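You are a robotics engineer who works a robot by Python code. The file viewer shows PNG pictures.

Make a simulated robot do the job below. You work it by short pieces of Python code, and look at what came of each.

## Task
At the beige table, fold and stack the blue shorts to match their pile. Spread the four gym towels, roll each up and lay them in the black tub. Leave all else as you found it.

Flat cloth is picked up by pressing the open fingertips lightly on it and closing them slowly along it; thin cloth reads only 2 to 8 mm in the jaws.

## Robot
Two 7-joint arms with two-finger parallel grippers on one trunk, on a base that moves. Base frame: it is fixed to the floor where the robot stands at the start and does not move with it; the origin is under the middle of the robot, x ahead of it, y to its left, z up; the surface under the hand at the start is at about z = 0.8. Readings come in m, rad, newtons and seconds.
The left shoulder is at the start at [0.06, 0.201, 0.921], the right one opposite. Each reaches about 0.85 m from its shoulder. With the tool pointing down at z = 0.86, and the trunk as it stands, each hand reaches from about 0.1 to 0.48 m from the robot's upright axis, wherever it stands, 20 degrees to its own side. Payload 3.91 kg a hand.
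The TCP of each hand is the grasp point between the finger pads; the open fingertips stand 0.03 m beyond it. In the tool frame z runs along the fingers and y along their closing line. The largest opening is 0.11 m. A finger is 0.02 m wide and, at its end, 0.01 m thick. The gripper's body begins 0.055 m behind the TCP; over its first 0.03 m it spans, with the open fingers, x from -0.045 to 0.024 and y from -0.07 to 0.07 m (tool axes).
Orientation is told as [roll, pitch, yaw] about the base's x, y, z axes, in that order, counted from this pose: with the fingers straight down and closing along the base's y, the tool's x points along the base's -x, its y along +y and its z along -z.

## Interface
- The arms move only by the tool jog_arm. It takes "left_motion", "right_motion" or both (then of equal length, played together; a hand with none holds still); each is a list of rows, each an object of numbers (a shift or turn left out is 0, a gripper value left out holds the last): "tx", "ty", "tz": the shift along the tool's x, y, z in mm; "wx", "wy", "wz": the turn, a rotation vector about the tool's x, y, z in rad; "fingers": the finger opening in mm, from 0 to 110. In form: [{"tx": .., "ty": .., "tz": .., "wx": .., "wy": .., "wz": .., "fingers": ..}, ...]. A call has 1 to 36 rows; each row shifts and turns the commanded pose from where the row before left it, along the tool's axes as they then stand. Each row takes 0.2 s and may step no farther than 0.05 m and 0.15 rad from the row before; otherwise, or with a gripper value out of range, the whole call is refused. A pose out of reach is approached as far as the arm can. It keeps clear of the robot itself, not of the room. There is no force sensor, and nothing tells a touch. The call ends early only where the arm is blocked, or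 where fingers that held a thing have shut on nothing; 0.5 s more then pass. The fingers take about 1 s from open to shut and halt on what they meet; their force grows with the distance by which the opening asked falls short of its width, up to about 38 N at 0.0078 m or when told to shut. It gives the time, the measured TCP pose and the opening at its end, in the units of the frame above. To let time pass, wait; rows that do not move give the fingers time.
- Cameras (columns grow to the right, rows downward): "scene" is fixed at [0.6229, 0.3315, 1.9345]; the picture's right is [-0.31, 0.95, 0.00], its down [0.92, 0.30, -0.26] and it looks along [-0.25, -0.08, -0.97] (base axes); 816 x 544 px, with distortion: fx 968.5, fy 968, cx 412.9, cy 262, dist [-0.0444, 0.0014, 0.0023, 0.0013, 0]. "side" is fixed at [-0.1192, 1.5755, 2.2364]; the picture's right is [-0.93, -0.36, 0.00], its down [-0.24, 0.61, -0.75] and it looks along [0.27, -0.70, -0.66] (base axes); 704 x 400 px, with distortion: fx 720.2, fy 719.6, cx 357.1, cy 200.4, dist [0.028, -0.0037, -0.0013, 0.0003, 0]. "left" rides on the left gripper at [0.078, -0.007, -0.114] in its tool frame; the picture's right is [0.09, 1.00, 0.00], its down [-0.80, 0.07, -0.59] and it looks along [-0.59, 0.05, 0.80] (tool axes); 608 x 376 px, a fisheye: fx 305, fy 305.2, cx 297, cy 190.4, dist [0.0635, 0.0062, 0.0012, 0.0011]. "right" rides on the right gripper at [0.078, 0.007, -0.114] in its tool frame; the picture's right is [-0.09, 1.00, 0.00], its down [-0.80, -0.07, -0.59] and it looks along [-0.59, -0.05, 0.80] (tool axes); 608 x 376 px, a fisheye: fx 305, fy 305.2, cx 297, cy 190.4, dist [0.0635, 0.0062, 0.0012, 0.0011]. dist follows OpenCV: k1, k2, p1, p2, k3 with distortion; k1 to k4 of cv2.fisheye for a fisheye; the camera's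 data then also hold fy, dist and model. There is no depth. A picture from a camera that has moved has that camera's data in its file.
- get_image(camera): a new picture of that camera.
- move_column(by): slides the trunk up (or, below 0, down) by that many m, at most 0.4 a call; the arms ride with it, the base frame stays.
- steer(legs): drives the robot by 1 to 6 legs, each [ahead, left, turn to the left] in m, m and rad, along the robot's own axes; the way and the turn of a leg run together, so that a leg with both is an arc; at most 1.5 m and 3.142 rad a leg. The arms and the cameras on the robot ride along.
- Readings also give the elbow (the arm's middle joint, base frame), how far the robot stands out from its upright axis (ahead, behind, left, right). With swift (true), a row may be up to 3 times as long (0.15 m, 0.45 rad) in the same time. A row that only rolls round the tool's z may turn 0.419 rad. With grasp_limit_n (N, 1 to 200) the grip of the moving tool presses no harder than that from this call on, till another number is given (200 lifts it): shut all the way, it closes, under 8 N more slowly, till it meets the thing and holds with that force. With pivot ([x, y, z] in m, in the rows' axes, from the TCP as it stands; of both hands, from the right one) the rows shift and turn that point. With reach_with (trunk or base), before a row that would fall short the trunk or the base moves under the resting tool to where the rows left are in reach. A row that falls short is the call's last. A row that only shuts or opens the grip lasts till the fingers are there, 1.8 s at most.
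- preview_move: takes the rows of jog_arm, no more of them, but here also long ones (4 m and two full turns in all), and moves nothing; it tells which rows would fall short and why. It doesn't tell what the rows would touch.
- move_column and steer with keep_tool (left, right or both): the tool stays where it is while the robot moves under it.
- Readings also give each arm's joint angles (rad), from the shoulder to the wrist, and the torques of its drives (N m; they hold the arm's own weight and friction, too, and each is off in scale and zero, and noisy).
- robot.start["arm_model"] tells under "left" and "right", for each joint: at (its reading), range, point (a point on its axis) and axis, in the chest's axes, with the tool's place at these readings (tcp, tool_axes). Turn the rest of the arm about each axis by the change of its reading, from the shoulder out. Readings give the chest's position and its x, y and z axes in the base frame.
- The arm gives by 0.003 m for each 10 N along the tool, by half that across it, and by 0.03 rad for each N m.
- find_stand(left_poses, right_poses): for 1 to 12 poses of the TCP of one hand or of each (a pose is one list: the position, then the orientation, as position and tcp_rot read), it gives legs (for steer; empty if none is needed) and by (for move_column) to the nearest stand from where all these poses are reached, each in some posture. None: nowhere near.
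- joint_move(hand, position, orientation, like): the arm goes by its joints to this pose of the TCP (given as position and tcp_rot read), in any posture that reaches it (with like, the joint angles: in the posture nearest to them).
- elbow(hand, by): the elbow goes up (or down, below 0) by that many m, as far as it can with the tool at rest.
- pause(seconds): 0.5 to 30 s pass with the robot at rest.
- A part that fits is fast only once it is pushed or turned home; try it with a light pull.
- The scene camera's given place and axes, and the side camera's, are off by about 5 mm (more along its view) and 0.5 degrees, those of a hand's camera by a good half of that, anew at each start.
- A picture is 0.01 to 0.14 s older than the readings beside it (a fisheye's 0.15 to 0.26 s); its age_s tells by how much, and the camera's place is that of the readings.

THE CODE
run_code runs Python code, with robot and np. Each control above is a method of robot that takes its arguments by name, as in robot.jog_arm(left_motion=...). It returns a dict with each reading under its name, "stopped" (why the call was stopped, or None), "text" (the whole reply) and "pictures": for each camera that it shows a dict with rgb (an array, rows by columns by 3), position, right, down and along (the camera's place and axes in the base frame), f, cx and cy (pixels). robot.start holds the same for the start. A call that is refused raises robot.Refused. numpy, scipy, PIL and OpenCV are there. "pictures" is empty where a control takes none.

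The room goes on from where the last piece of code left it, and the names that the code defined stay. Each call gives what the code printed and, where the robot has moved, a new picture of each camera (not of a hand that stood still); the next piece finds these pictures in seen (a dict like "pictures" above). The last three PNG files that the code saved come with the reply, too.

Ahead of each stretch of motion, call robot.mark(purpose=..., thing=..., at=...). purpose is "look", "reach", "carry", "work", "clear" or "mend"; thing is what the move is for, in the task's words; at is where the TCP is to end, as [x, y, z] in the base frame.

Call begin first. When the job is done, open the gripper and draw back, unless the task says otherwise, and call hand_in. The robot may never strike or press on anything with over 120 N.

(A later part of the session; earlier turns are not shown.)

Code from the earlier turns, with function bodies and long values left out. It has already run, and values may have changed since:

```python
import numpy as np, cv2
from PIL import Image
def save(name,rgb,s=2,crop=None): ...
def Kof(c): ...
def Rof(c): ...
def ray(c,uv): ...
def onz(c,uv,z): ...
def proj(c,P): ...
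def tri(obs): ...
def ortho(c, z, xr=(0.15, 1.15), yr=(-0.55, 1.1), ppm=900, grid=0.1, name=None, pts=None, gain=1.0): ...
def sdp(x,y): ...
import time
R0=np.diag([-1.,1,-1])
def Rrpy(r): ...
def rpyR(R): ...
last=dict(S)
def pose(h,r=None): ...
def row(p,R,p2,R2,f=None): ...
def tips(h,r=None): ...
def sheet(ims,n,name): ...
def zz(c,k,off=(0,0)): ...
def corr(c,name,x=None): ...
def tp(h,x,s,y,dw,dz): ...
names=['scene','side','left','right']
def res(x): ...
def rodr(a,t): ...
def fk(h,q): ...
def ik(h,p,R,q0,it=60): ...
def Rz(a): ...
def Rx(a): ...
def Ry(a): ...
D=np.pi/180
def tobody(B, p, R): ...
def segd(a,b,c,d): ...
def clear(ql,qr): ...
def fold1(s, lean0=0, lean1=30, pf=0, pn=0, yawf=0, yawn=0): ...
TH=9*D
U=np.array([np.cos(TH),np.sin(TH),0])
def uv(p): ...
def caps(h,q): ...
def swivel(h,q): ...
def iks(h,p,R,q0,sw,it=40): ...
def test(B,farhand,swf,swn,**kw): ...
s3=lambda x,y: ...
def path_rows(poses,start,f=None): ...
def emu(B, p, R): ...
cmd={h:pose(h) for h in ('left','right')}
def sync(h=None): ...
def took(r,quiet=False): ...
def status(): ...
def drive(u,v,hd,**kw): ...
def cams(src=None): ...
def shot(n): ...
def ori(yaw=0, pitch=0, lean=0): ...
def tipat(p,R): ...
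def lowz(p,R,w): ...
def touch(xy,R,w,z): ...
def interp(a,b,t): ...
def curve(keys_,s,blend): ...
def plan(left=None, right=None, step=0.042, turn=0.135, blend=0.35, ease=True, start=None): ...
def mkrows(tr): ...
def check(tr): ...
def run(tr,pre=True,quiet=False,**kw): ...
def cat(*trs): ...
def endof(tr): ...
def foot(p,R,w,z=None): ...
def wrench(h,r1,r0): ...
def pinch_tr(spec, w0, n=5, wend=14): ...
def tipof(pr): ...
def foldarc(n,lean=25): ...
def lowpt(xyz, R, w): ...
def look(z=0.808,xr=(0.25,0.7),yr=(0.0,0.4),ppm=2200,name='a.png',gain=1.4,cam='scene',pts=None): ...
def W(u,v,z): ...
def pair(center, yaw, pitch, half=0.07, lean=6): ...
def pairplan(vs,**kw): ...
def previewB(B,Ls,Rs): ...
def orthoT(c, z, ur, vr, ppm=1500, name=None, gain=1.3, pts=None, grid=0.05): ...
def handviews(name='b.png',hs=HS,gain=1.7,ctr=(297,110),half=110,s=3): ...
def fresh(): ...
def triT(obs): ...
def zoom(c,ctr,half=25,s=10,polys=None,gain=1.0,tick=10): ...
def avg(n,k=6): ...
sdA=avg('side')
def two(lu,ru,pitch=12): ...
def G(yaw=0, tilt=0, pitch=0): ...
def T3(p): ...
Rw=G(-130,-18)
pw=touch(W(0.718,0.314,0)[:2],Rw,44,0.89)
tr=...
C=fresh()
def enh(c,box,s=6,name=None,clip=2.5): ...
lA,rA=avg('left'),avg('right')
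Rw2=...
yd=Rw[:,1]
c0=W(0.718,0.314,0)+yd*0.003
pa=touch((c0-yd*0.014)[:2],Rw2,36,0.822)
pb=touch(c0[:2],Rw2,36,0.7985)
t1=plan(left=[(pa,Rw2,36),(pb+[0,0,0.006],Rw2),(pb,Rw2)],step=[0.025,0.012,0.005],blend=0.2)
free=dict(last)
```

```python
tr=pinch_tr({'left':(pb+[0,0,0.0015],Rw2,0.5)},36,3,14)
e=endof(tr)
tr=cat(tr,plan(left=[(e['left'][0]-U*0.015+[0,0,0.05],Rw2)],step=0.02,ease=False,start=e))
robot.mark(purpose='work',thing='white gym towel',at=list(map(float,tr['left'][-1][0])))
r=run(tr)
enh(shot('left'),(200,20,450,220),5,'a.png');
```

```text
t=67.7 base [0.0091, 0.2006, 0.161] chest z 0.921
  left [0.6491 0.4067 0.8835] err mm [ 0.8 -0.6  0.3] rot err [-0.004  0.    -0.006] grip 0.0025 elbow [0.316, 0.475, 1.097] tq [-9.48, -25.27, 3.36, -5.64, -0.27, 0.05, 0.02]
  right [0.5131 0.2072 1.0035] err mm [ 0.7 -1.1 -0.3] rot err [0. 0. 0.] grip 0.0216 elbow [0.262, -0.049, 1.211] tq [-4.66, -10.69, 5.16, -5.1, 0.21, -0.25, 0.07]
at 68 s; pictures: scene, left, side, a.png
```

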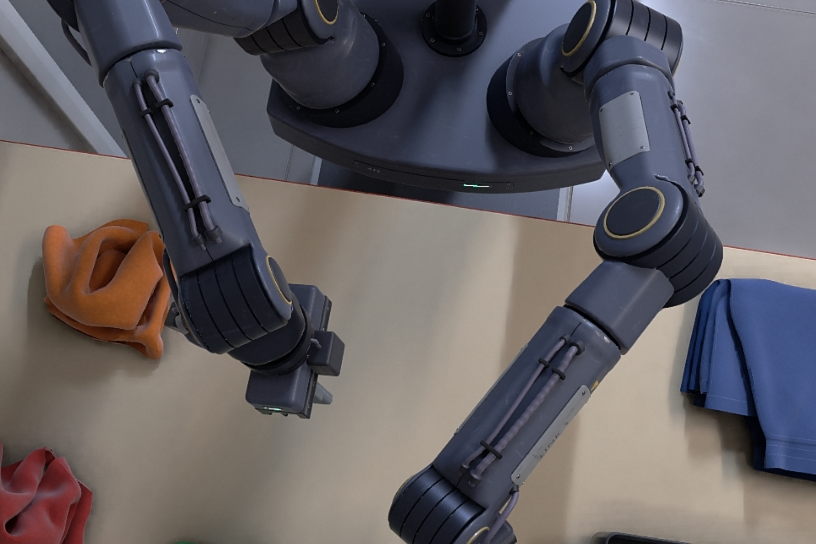

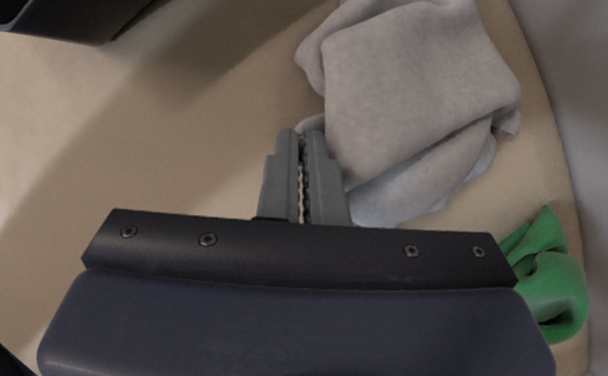

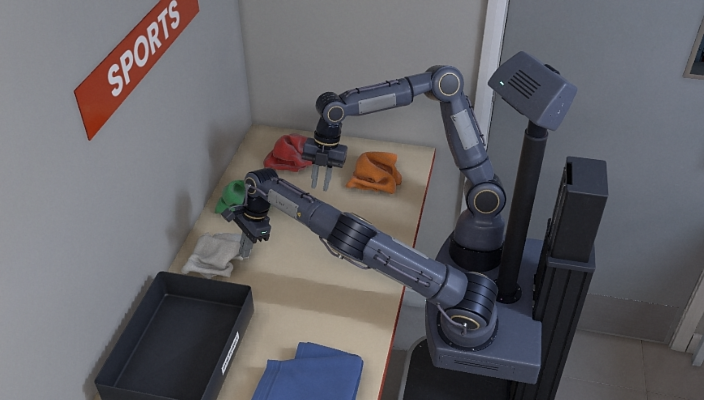

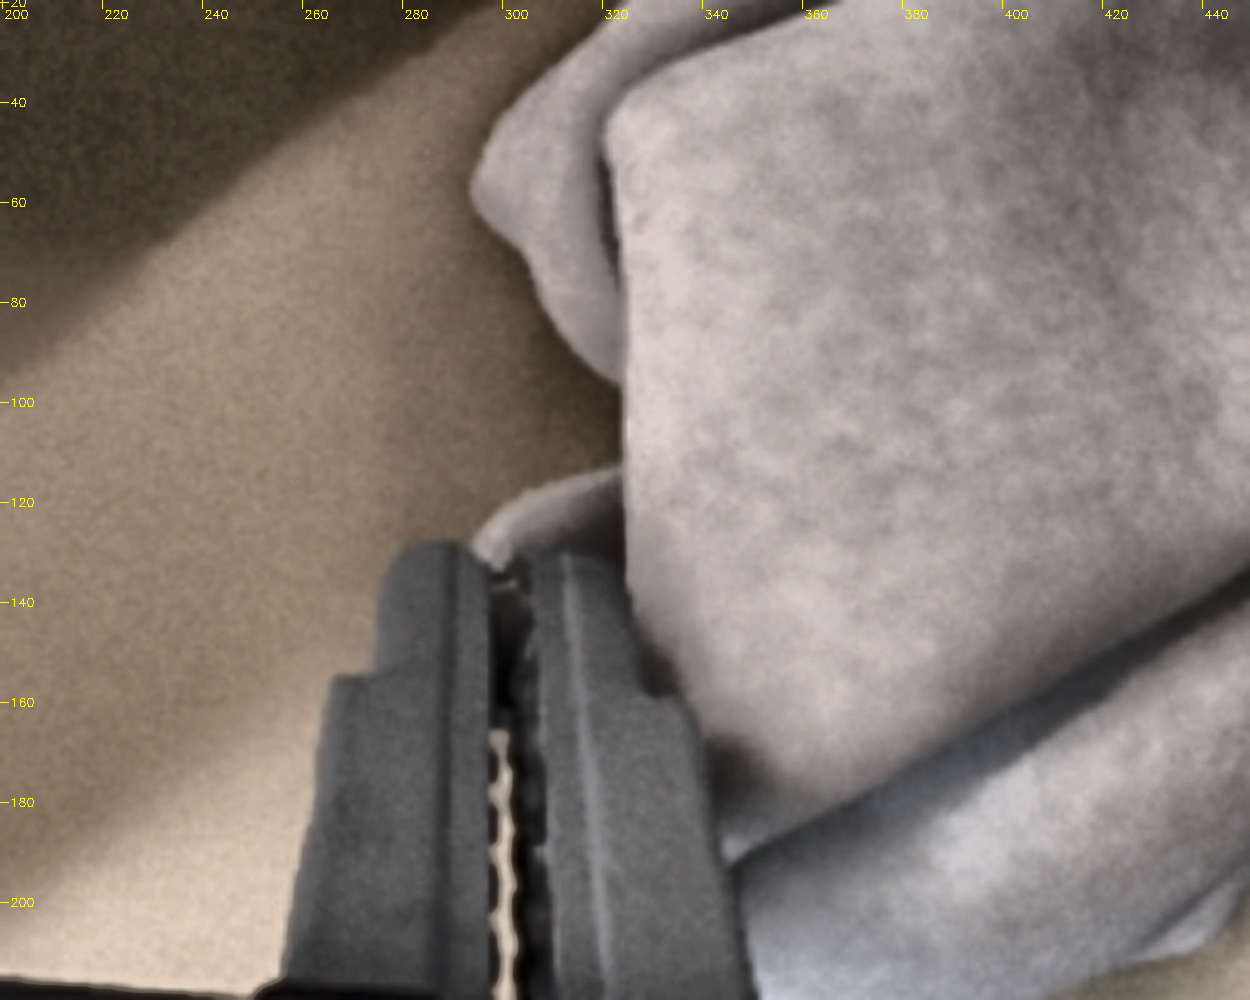

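```python
def TP(u,v,z,R,f=None): return (tipat(W(u,v,z),R),R,f)
tr=plan(left=[TP(0.62,0.29,1.02,G(-115,-8,20)),TP(0.52,0.28,1.30,G(-90,0,65))],right=[TP(0.48,0.03,1.0,G(90,20,10),70),TP(0.46,0.03,1.0,G(90,40,10))],step=0.042)
print(len(tr['left']),check(tr))
robot.mark(purpose='work',thing='white gym towel',at=list(map(float,tr['left'][-1][0])))
r=run(tr)
```

```text
13 every row is in reach
t=70.8 base [0.0091, 0.2006, 0.161] chest z 0.9208
  left [0.4439 0.3521 1.3132] err mm [ 1.  -1.5  0.5] rot err [ 0.003  0.008 -0.   ] grip 0.0025 elbow [0.067, 0.51, 1.242] tq [-2.76, -8.93, 1.85, -6.34, -0.69, -0.63, 0.01]
  right [0.4499 0.0811 1.0224] err mm [ 1.2 -0.8 -0.2] rot err [ 0.003  0.    -0.002] grip 0.0701 elbow [0.14, -0.108, 1.235] tq [-2.05, -7.48, 3.66, -5.3, 1.11, 0.07, 0.1]
at 71 s; pictures: scene, right, left, side
```

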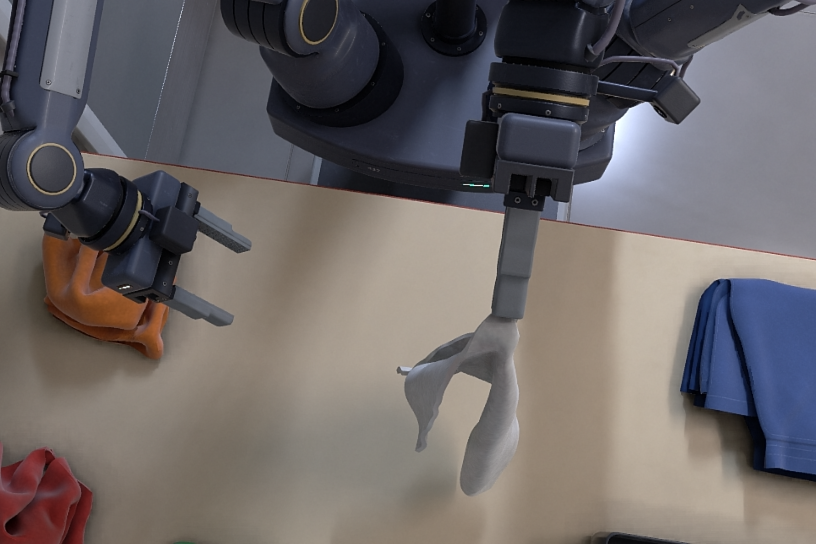

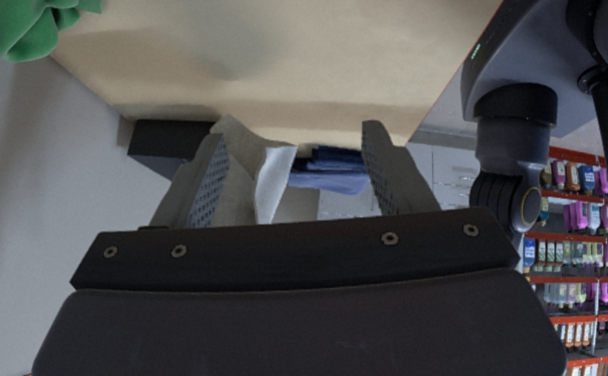

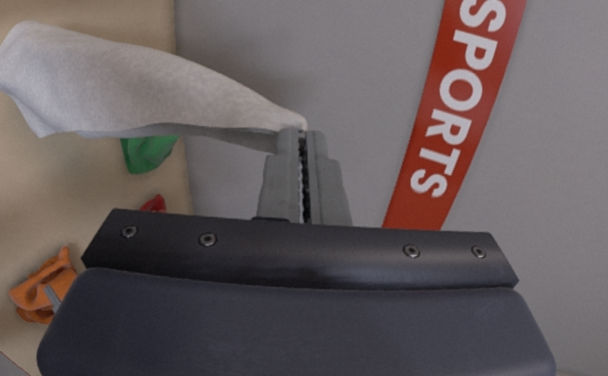

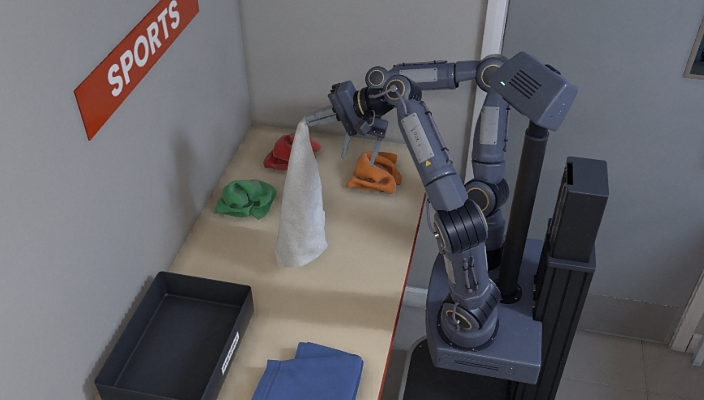

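```python
C={n:avg(n,4) for n in names}
a=enh(C['scene'],(385,305,535,505),5); b=enh(C['side'],(255,110,355,276),6)
def hcat(ims,name):
    H=max(i.shape[0] for i in ims); Image.fromarray(np.hstack([np.pad(i,((0,H-i.shape[0]),(0,0),(0,0))) for i in ims])).save(name)
hcat([a,b],'a.png')
hcat([enh(C['right'],(170,100,320,235),5),enh(C['left'],(0,0,320,180),3)],'b.png')
```

```text
at 77 s; pictures: a.png, b.png
```

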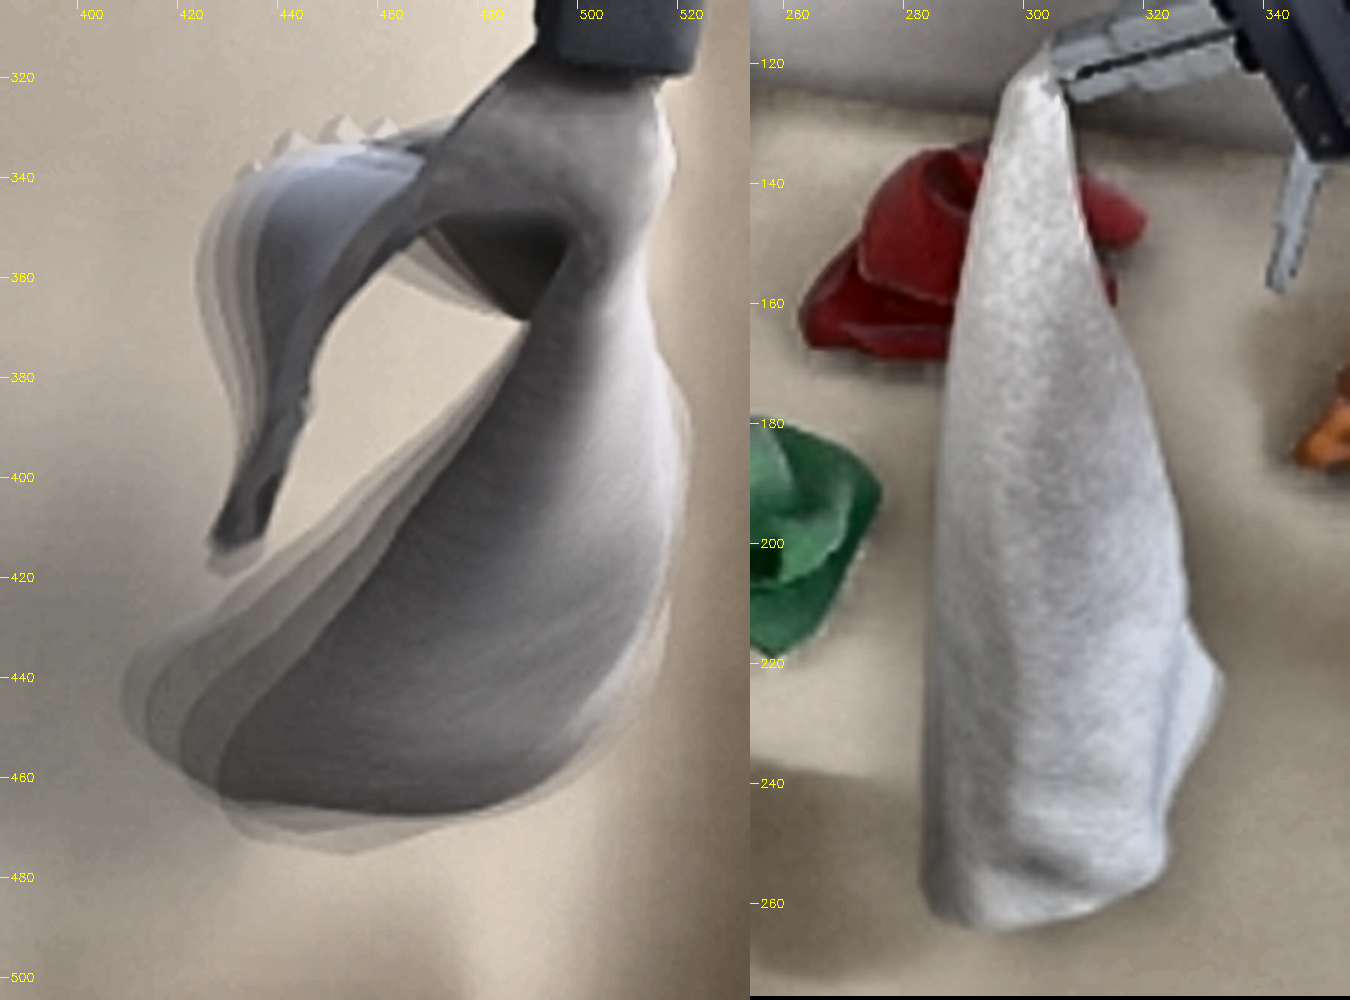

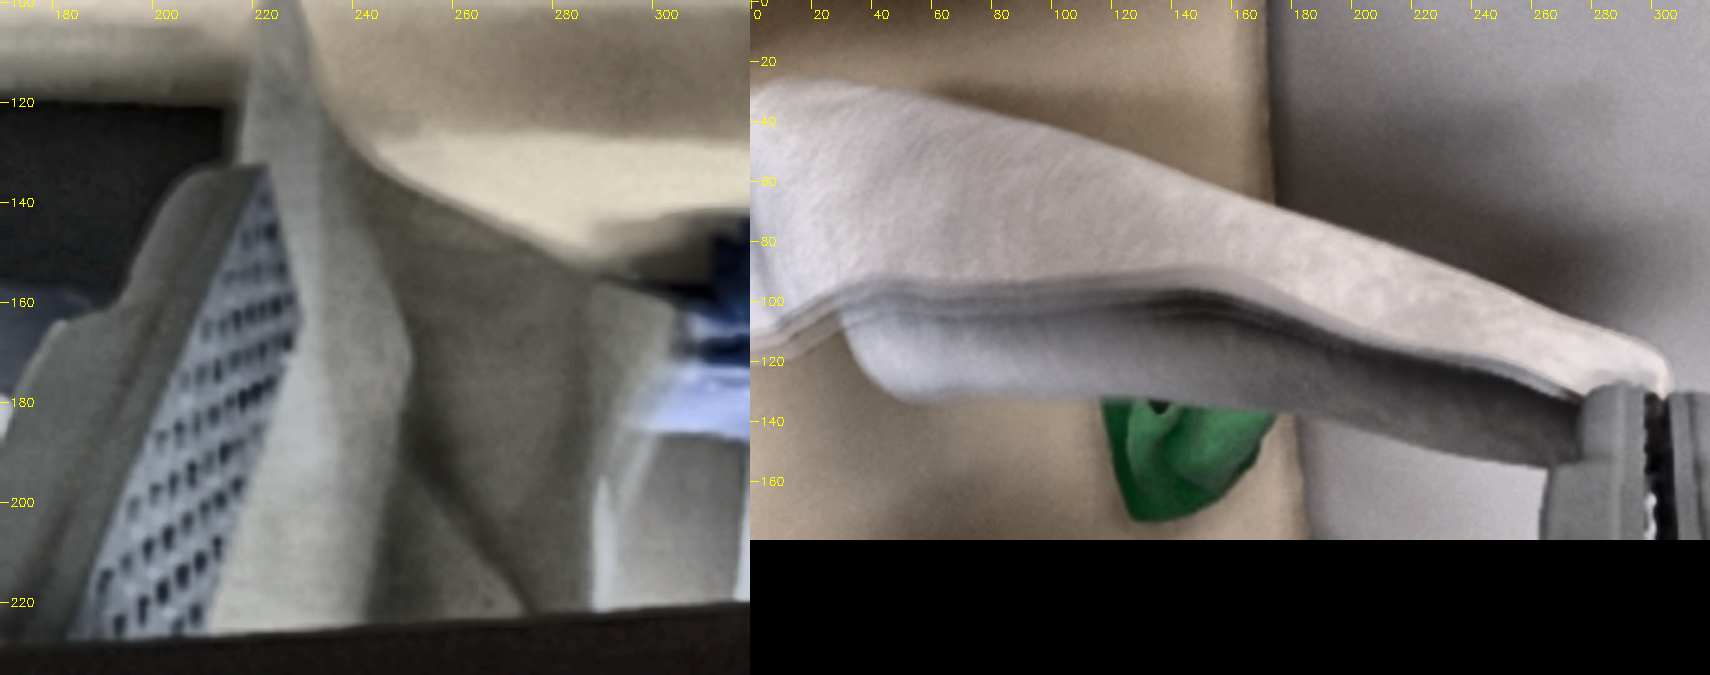

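```python
time.sleep(2.5)
C=fresh()
a=enh(C['scene'],(385,305,535,505),5); b=enh(C['side'],(255,110,355,276),6)
hcat([a,b],'a.png')
hcat([enh(C['right'],(160,60,340,235),5),enh(C['left'],(0,0,320,180),2.5 and 3)],'b.png')
```

```text
at 79 s; pictures: a.png, b.png
```

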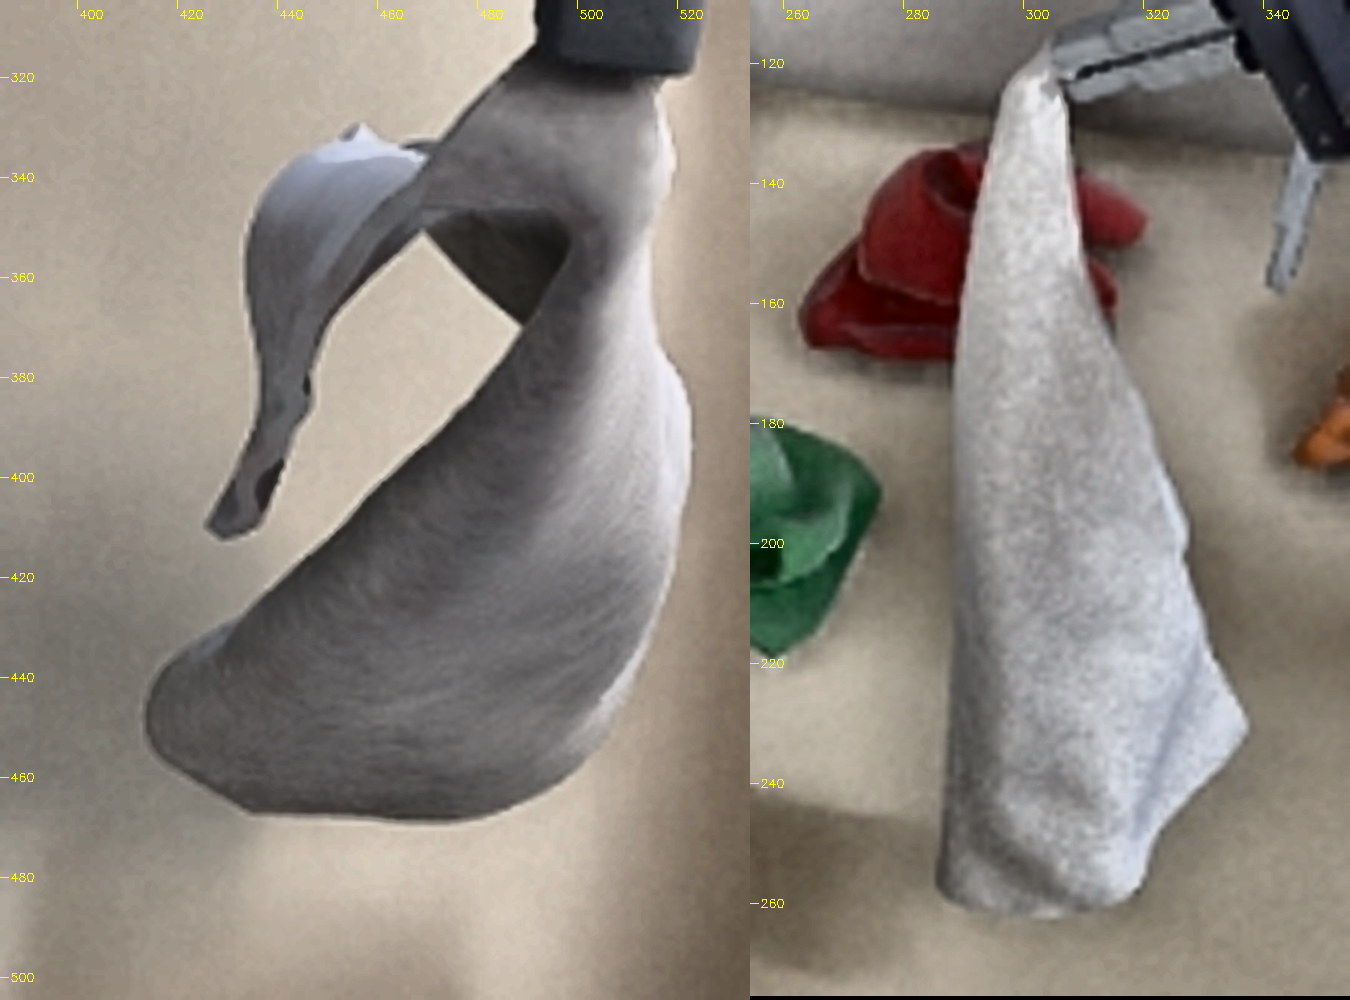

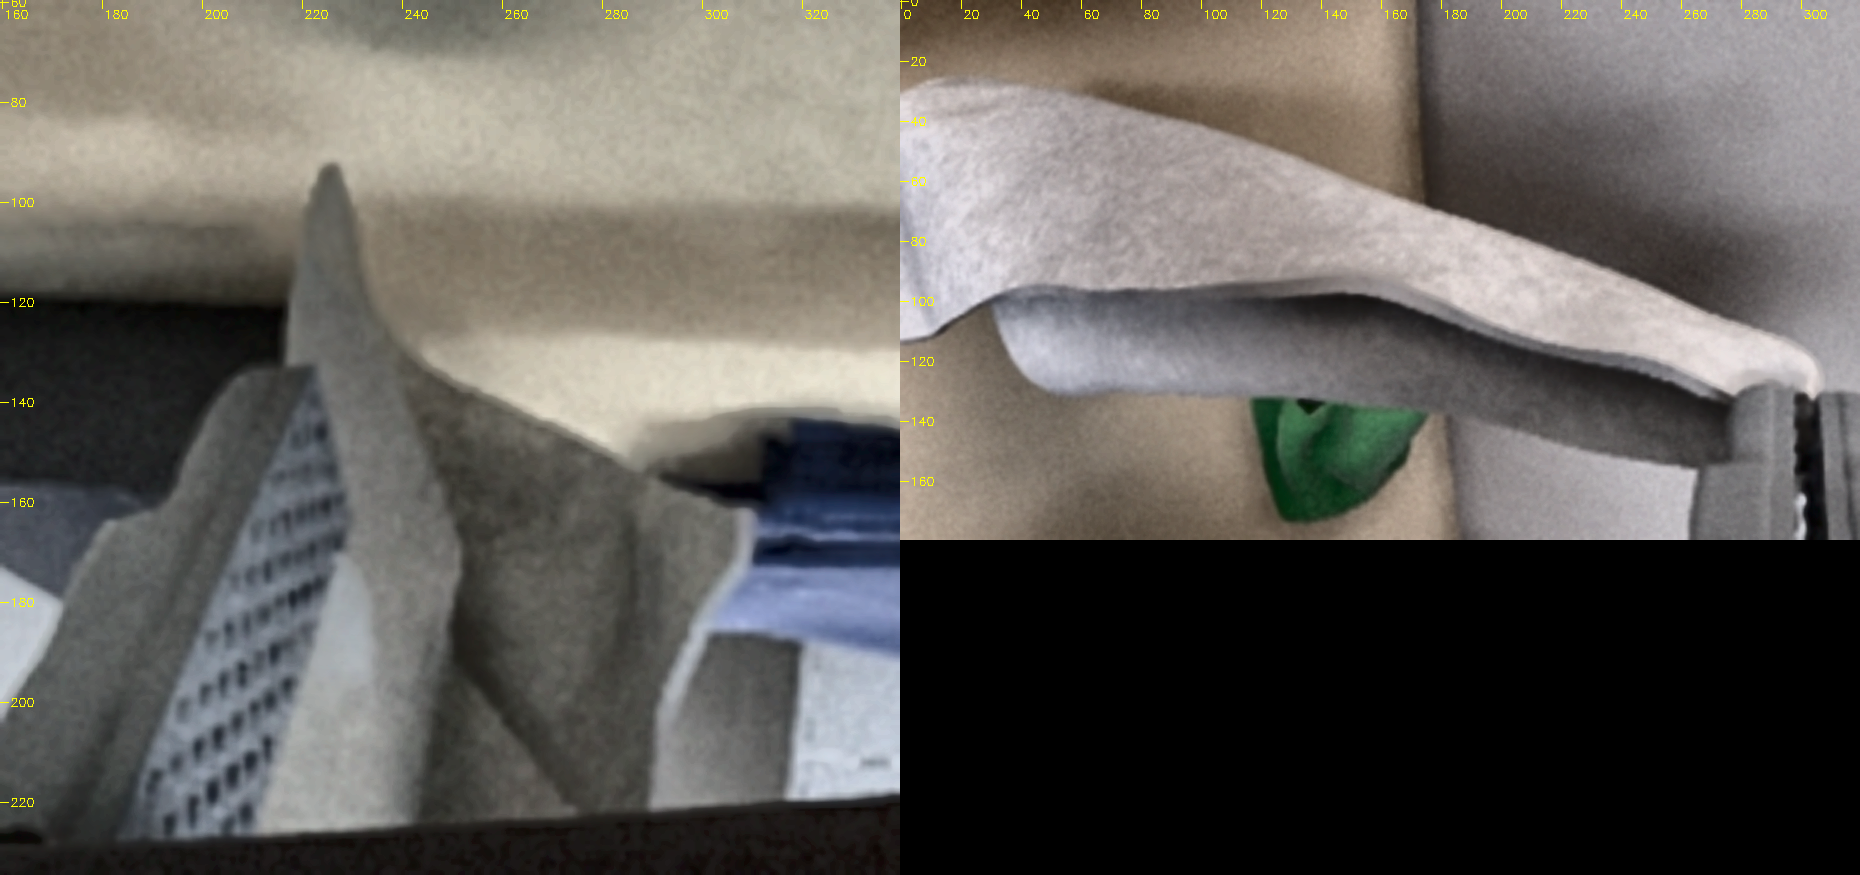

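```python
def triT(obs):
    p,e=tri(obs); return np.r_[uv(p),p[2]].round(4),np.array(e).tolist()
A=T3(tipof(cmd['left'])); print('A',A)
for obs in ([('right',(310,162)),('side',(337.5,230)),('scene',(456.5,330))],[('right',(226,92)),('scene',(428,411))],[('right',(226,92)),('scene',(434,467))],[('right',(226,92)),('scene',(413,447))],[('side',(286,257)),('scene',(434,467))],[('side',(286,257)),('scene',(490,466))]):
    p,e=triT([(C[n],q) for n,q in obs]); print(obs,p,e,'dist',np.linalg.norm(p-A).round(3))
def along(c,px,zs):
    return [T3(onz(c,px,z)).round(3) for z in zs]
print(along(C['scene'],(428,411),(0.9,1.0,1.1)),along(C['scene'],(413,447),(0.9,1.0,1.1)))
for px in ((428,411),(413,447),(434,467)):
    print(px,[ (z,proj(C['right'],onz(C['scene'],px,z))[0].round(), proj(C['side'],onz(C['scene'],px,z))[0].round()) for z in (0.87,0.92,0.97,1.02,1.07)])
```

```text
A [0.52 0.28 1.3 ]
[('right', (310, 162)), ('side', (337.5, 230)), ('scene', (456.5, 330))] [0.4642 0.2507 0.9387] [[1.2, 2.1], [-0.1, 1.0], [-2.9, 1.4]] dist 0.367
[('right', (226, 92)), ('scene', (428, 411))] [0.5621 0.2262 0.8625] [[16.5, 6.0], [-12.0, 17.7]] dist 0.443
[('right', (226, 92)), ('scene', (434, 467))] [0.5983 0.2521 0.8385] [[-0.1, -0.0], [0.1, -0.1]] dist 0.469
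[('right', (226, 92)), ('scene', (413, 447))] [0.5839 0.2248 0.8556] [[1.8, 0.5], [-1.2, 1.9]] dist 0.452
[('side', (286, 257)), ('scene', (434, 467))] [0.6035 0.2551 0.8168] [[2.5, -0.4], [1.5, 6.1]] dist 0.491
[('side', (286, 257)), ('scene', (490, 466))] [0.5907 0.3107 0.8736] [[0.0, -0.0], [0.0, 0.0]] dist 0.433
[array([0.545, 0.236, 0.9  ]), array([0.557, 0.236, 1.   ]), array([0.569, 0.236, 1.1  ])] [array([0.585, 0.226, 0.9  ]), array([0.593, 0.227, 1.   ]), array([0.601, 0.227, 1.1  ])]
(428, 411) [(0.87, array([258., 107.]), array([311., 242.])), (0.92, array([247., 141.]), array([308., 228.])), (0.97, array([236., 178.]), array([305., 214.])), (1.02, array([226., 217.]), array([302., 199.])), (1.07, array([215., 258.]), array([299., 184.]))]
(413, 447) [(0.87, array([227., 102.]), array([298., 237.])), (0.92, array([217., 137.]), array([295., 223.])), (0.97, array([206., 174.]), array([293., 209.])), (1.02, array([196., 213.]), array([290., 195.])), (1.07, array([187., 253.]), array([288., 180.]))]
(434, 467) [(0.87, array([220., 111.]), array([289., 242.])), (0.92, array([211., 143.]), array([287., 228.])), (0.97, array([201., 178.]), array([285., 214.])), (1.02, array([192., 214.]), array([282., 199.])), (1.07, array([184., 252.]), array([280., 184.]))]
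at 79 s; pictures: none, as the robot has not moved
```

```python
def epi(c0,px,others,zs):
    for z in zs:
        p=onz(c0,px,z); print('%.2f'%z,T3(p).round(3),'d=%.3f'%np.linalg.norm(T3(p)-A),{n:proj(C[n],p)[0].round().tolist() for n in others})
epi(C['left'],(48,129),('scene','side','right'),(0.96,1.0,1.03,1.06,1.09))
print()
epi(C['side'],(327.5,200),('scene','left','right'),(0.96,1.0,1.03,1.06,1.09))
print('D in left',proj(C['left'],W(0.4642,0.2507,0.9387)))
hcat([enh(C['scene'],(415,315,485,420),10),enh(C['left'],(0,70,100,150),9)],'a.png')
```

```text
0.96 [0.524 0.206 0.96 ] d=0.348 {'scene': [402.0, 379.0], 'side': [319.0, 211.0], 'right': [256.0, 165.0]}
1.00 [0.51  0.221 1.   ] d=0.306 {'scene': [420.0, 361.0], 'side': [323.0, 204.0], 'right': [265.0, 203.0]}
1.03 [0.5   0.232 1.03 ] d=0.275 {'scene': [434.0, 347.0], 'side': [325.0, 198.0], 'right': [272.0, 231.0]}
1.06 [0.489 0.244 1.06 ] d=0.245 {'scene': [448.0, 331.0], 'side': [328.0, 193.0], 'right': [279.0, 258.0]}
1.09 [0.479 0.255 1.09 ] d=0.215 {'scene': [464.0, 315.0], 'side': [330.0, 187.0], 'right': [286.0, 284.0]}

0.96 [0.513 0.16  0.96 ] d=0.361 {'scene': [359.0, 361.0], 'left': [52.0, 164.0], 'right': [257.0, 151.0]}
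1.00 [0.501 0.204 1.   ] d=0.310 {'scene': [404.0, 349.0], 'left': [46.0, 146.0], 'right': [270.0, 201.0]}
1.03 [0.492 0.237 1.03 ] d=0.275 {'scene': [440.0, 339.0], 'left': [40.0, 128.0], 'right': [279.0, 232.0]}
1.06 [0.483 0.27  1.06 ] d=0.243 {'scene': [478.0, 329.0], 'left': [34.0, 105.0], 'right': [287.0, 259.0]}
1.09 [0.474 0.304 1.09 ] d=0.216 {'scene': [519.0, 318.0], 'left': [27.0, 75.0], 'right': [293.0, 281.0]}
D in left [[-13.4532 111.9029]]
at 79 s; pictures: a.png
```

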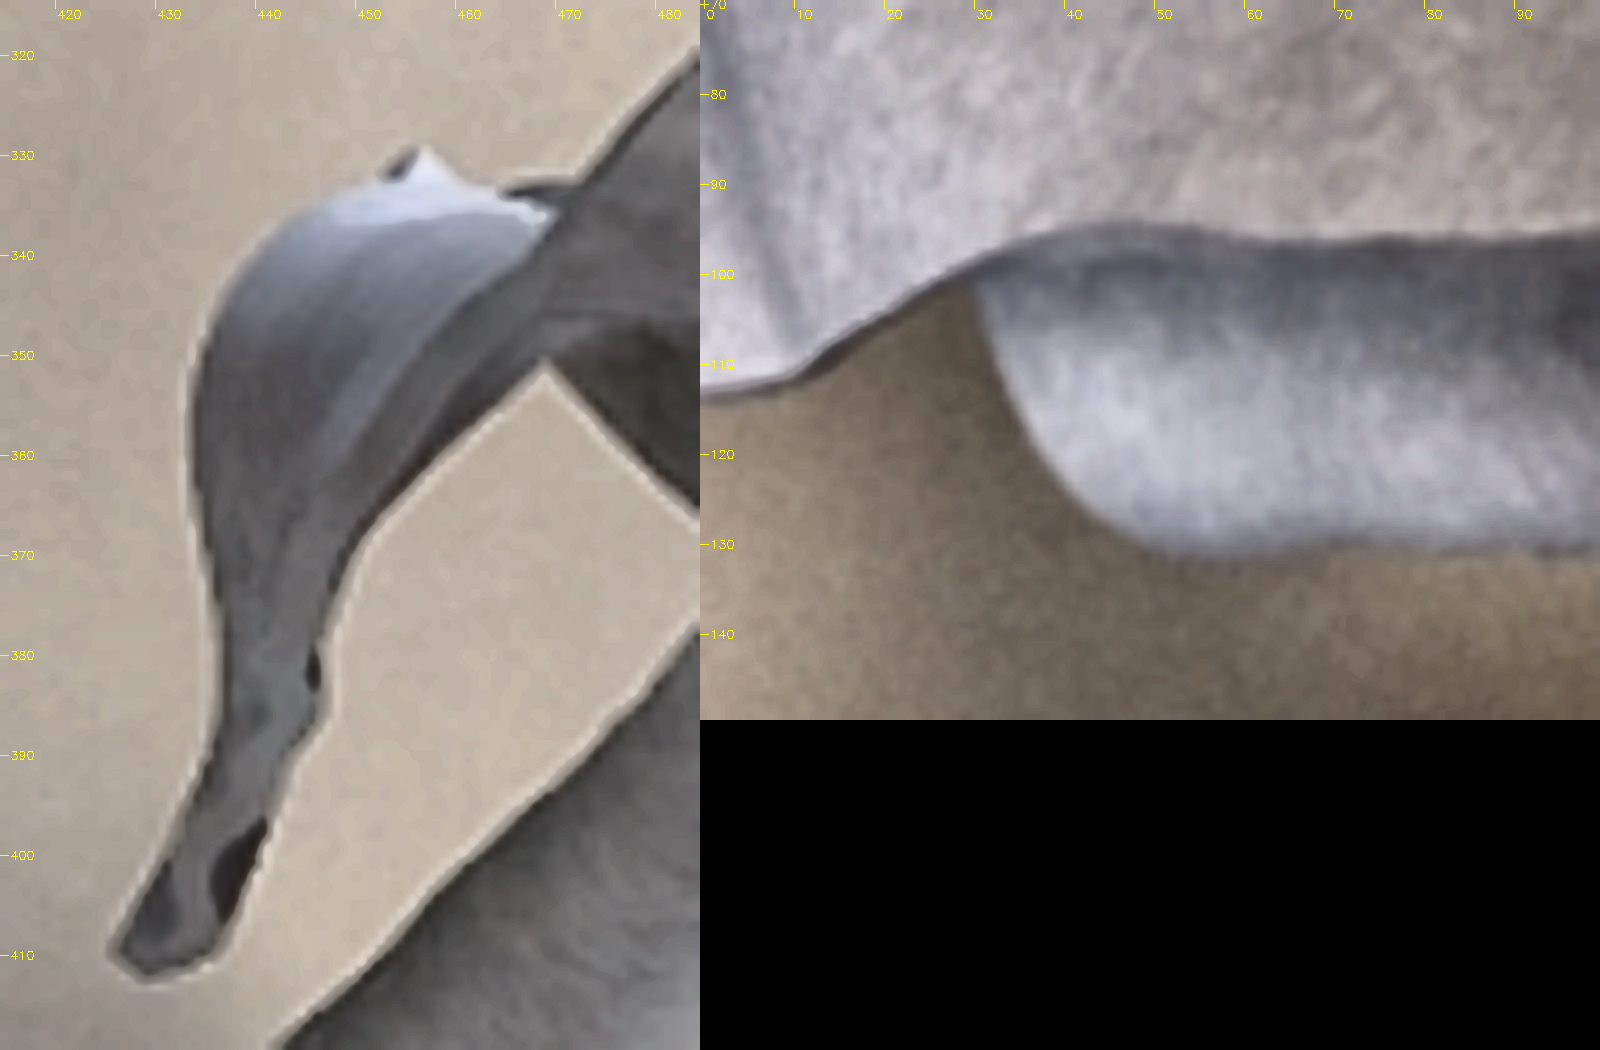

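```python
Rl=Rz(-70*D)@G(-90,0,65)
tr=plan(left=[TP(0.49,0.28,1.295,Rl),TP(0.48,0.28,1.245,Rl)],right=[TP(0.45,0.06,1.0,G(90,68,0),60),TP(0.45,0.08,0.995,G(90,75,0))],step=[0.03,0.02],turn=0.1)
print(len(tr['left']),check(tr))
robot.mark(purpose='reach',thing='white gym towel',at=list(map(float,tr['right'][-1][0])))
r=run(tr)
```

```text
16 every row is in reach
t=82.5 base [0.0091, 0.2006, 0.161] chest z 0.9208
  left [0.4182 0.3752 1.257 ] err mm [ 1.1 -0.2 -0.7] rot err [-0.003  0.002  0.003] grip 0.0024 elbow [0.033, 0.527, 1.238] tq [-3.83, -9.28, 2.55, -6.89, 0.87, -0.33, -0.02]
  right [0.4371 0.1195 1.0026] err mm [ 0.6 -1.3 -0.2] rot err [-0.002 -0.003 -0.004] grip 0.0601 elbow [0.2, -0.126, 1.213] tq [-3.02, -9.44, 4.95, -4.18, 1.54, 0.72, 0.06]
at 83 s; pictures: scene, right, left, side
```

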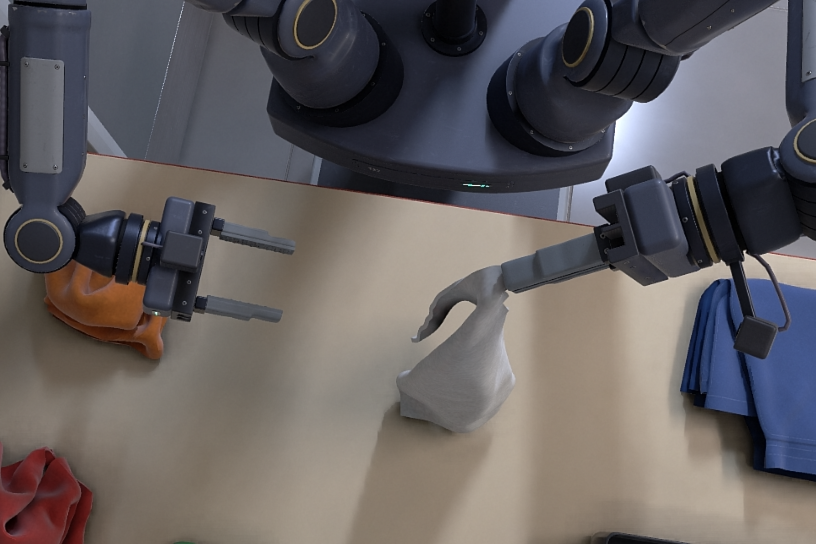

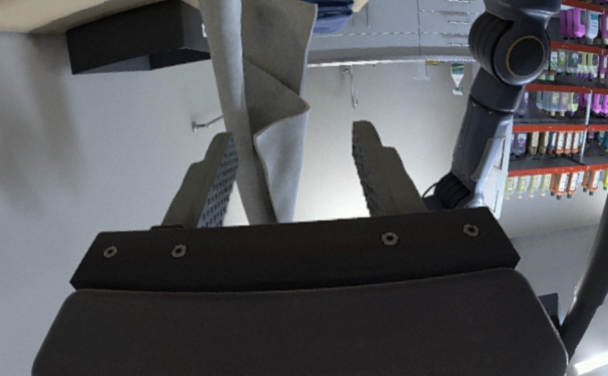

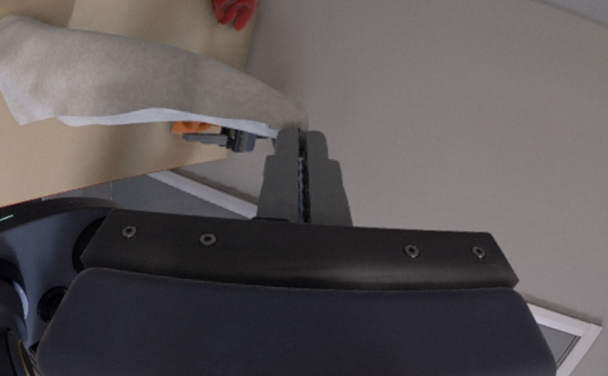

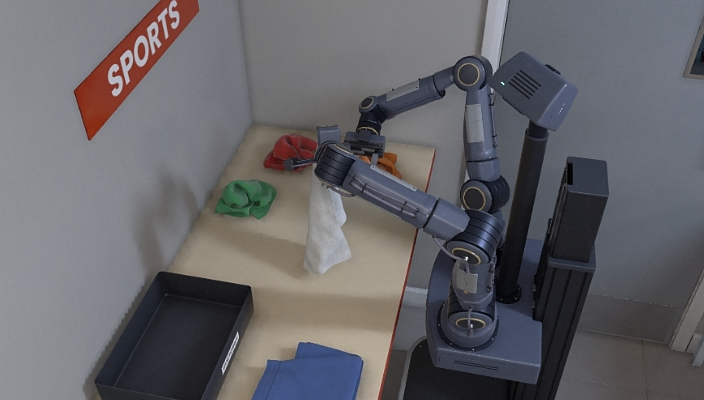

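```python
C=fresh(); A=T3(tipof(cmd['left']))
hcat([enh(C['scene'],(390,250,530,440),5),enh(C['right'],(200,0,340,230),4)],'a.png')
for obs in ([('right',(254,135)),('scene',(413,341))],[('right',(310,108)),('scene',(440,295))]):
    p,e=triT([(C[n],q) for n,q in obs]); print(obs,p,e,'dist',np.linalg.norm(p-A).round(3))
```

```text
[('right', (254, 135)), ('scene', (413, 341))] [0.4953 0.2118 1.0135] [[0.7, 0.0], [-0.2, 0.7]] dist 0.242
[('right', (310, 108)), ('scene', (440, 295))] [0.4404 0.2311 0.9941] [[-0.5, -0.1], [0.1, -0.5]] dist 0.259
at 85 s; pictures: a.png
```

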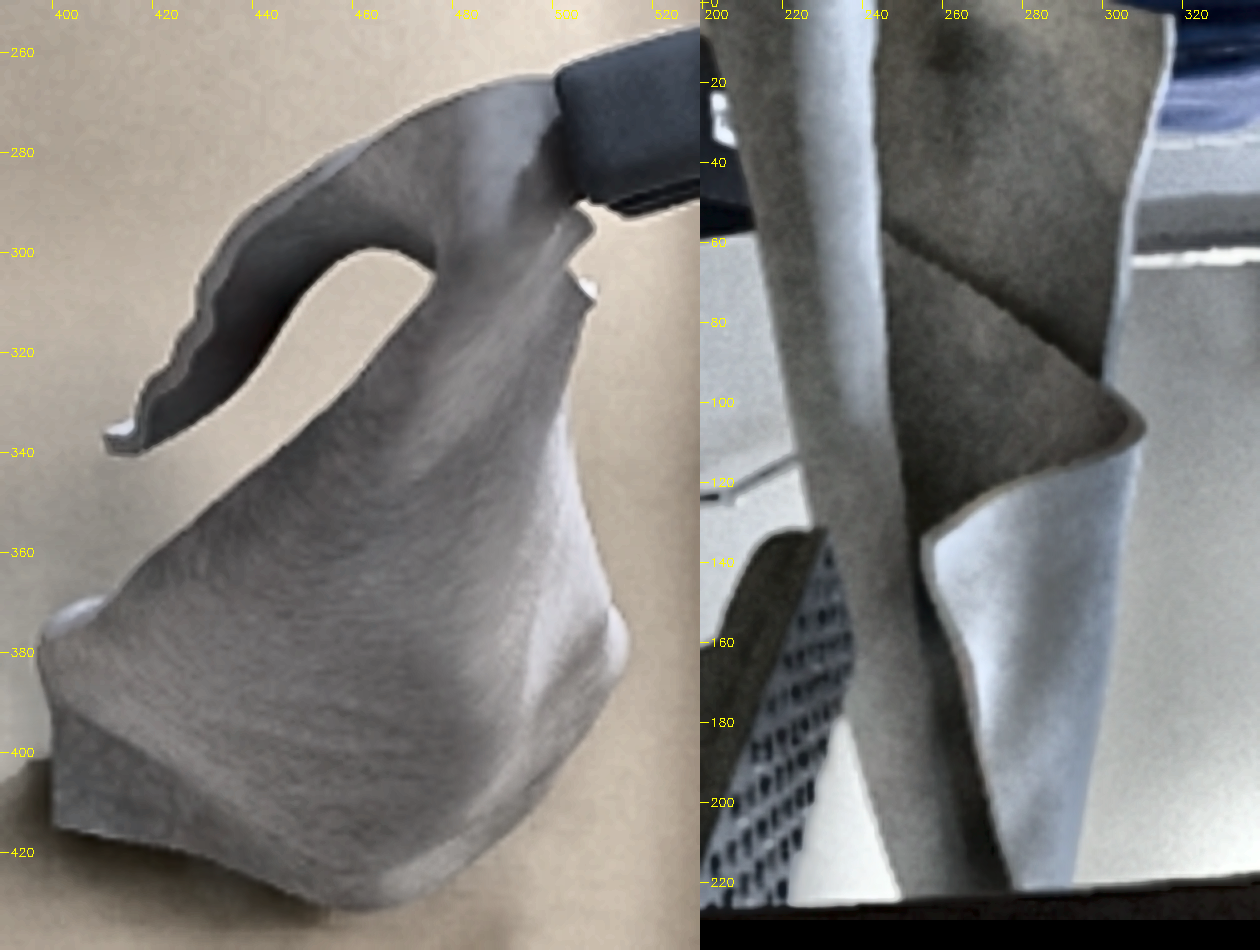

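```python
for dz,yl,pl_ in ((0,-120,55),(0,-115,60),(0,-110,60)):
    Rl=Rz(yl*D)@G(-90,0,pl_); Rr=G(112,68,0)
    tr=plan(left=[TP(0.43,0.28,1.255,Rl)],right=[TP(0.45,0.11,1.03,Rr,44)],step=0.012,turn=0.09)
    t=check(tr); print(t)
    if 'every' in t: break
r=run(tr)
```

```text
left hand would fall short: row 10 (row 10: joint 6 at its end (1 is at the shoulder); short by 0.003 m and 0.087 rad; the last pose is in reach with the trunk moved by 0.05 m; with reach_with the robot looks for a place from which the rows are in reach)
every row is in reach
t=89.0 base [0.0091, 0.2006, 0.161] chest z 0.9207
  left [0.3884 0.3684 1.2698] err mm [ 0.3 -0.4 -0.2] rot err [-0.003  0.003  0.002] grip 0.0024 elbow [0.214, 0.574, 1.155] tq [-6.26, -19.76, 3.35, -2.03, 0.9, -0.51, -0.1]
  right [0.4422 0.1537 1.0406] err mm [ 0.6 -1.5 -0.6] rot err [-0.002  0.003 -0.005] grip 0.0441 elbow [0.252, -0.111, 1.196] tq [-4.2, -11.11, 5.23, -4.3, 1.54, 0.34, 0.04]
at 89 s; pictures: scene, right, left, side
```

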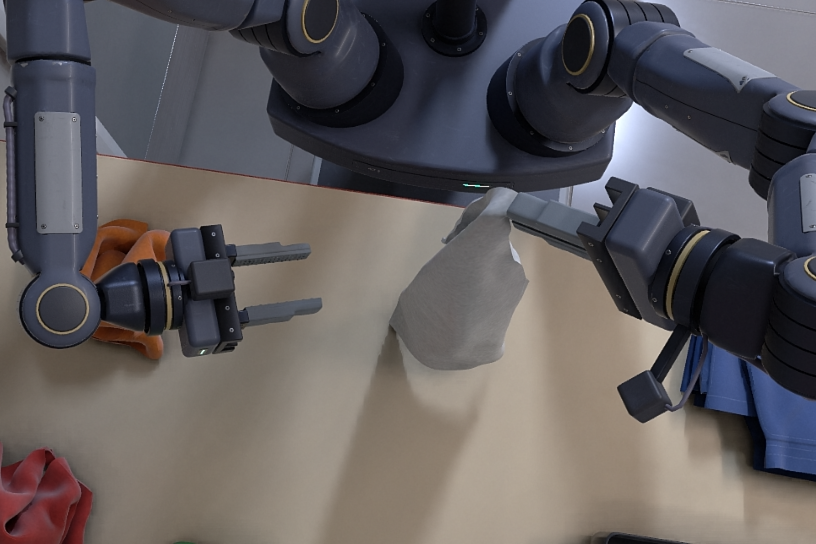

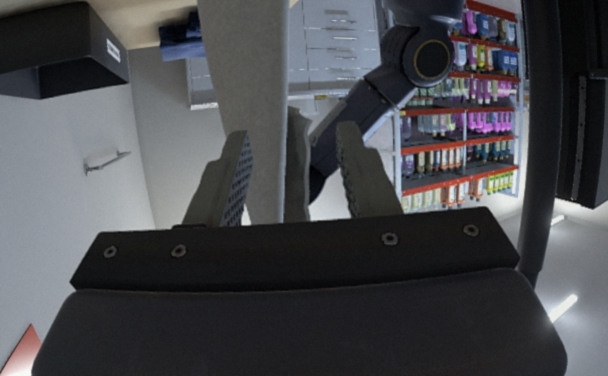

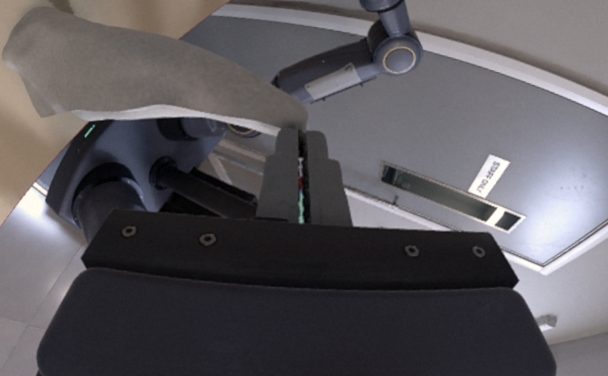

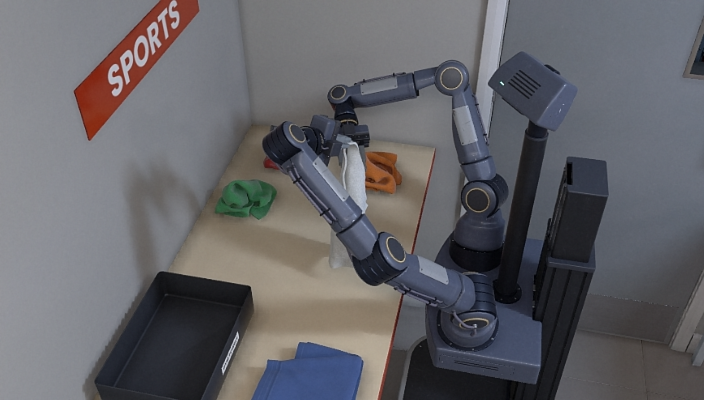

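```python
C=fresh(); A=T3(tipof(cmd['left']))
hcat([enh(C['scene'],(425,175,525,285),8),enh(C['right'],(240,80,340,230),6)],'a.png')
for obs in ([('right',(288,108)),('scene',(443,240))],[('right',(308,120)),('scene',(470,205))]):
    p,e=triT([(C[n],q) for n,q in obs]); print(obs,p,e,'dist',np.linalg.norm(p-A).round(3))
```

```text
[('right', (288, 108)), ('scene', (443, 240))] [0.401  0.2296 1.0127] [[12.1, 2.3], [1.8, 11.5]] dist 0.249
[('right', (308, 120)), ('scene', (470, 205))] [0.3692 0.2529 1.0277] [[14.0, 3.2], [3.4, 14.9]] dist 0.237
at 92 s; pictures: a.png
```

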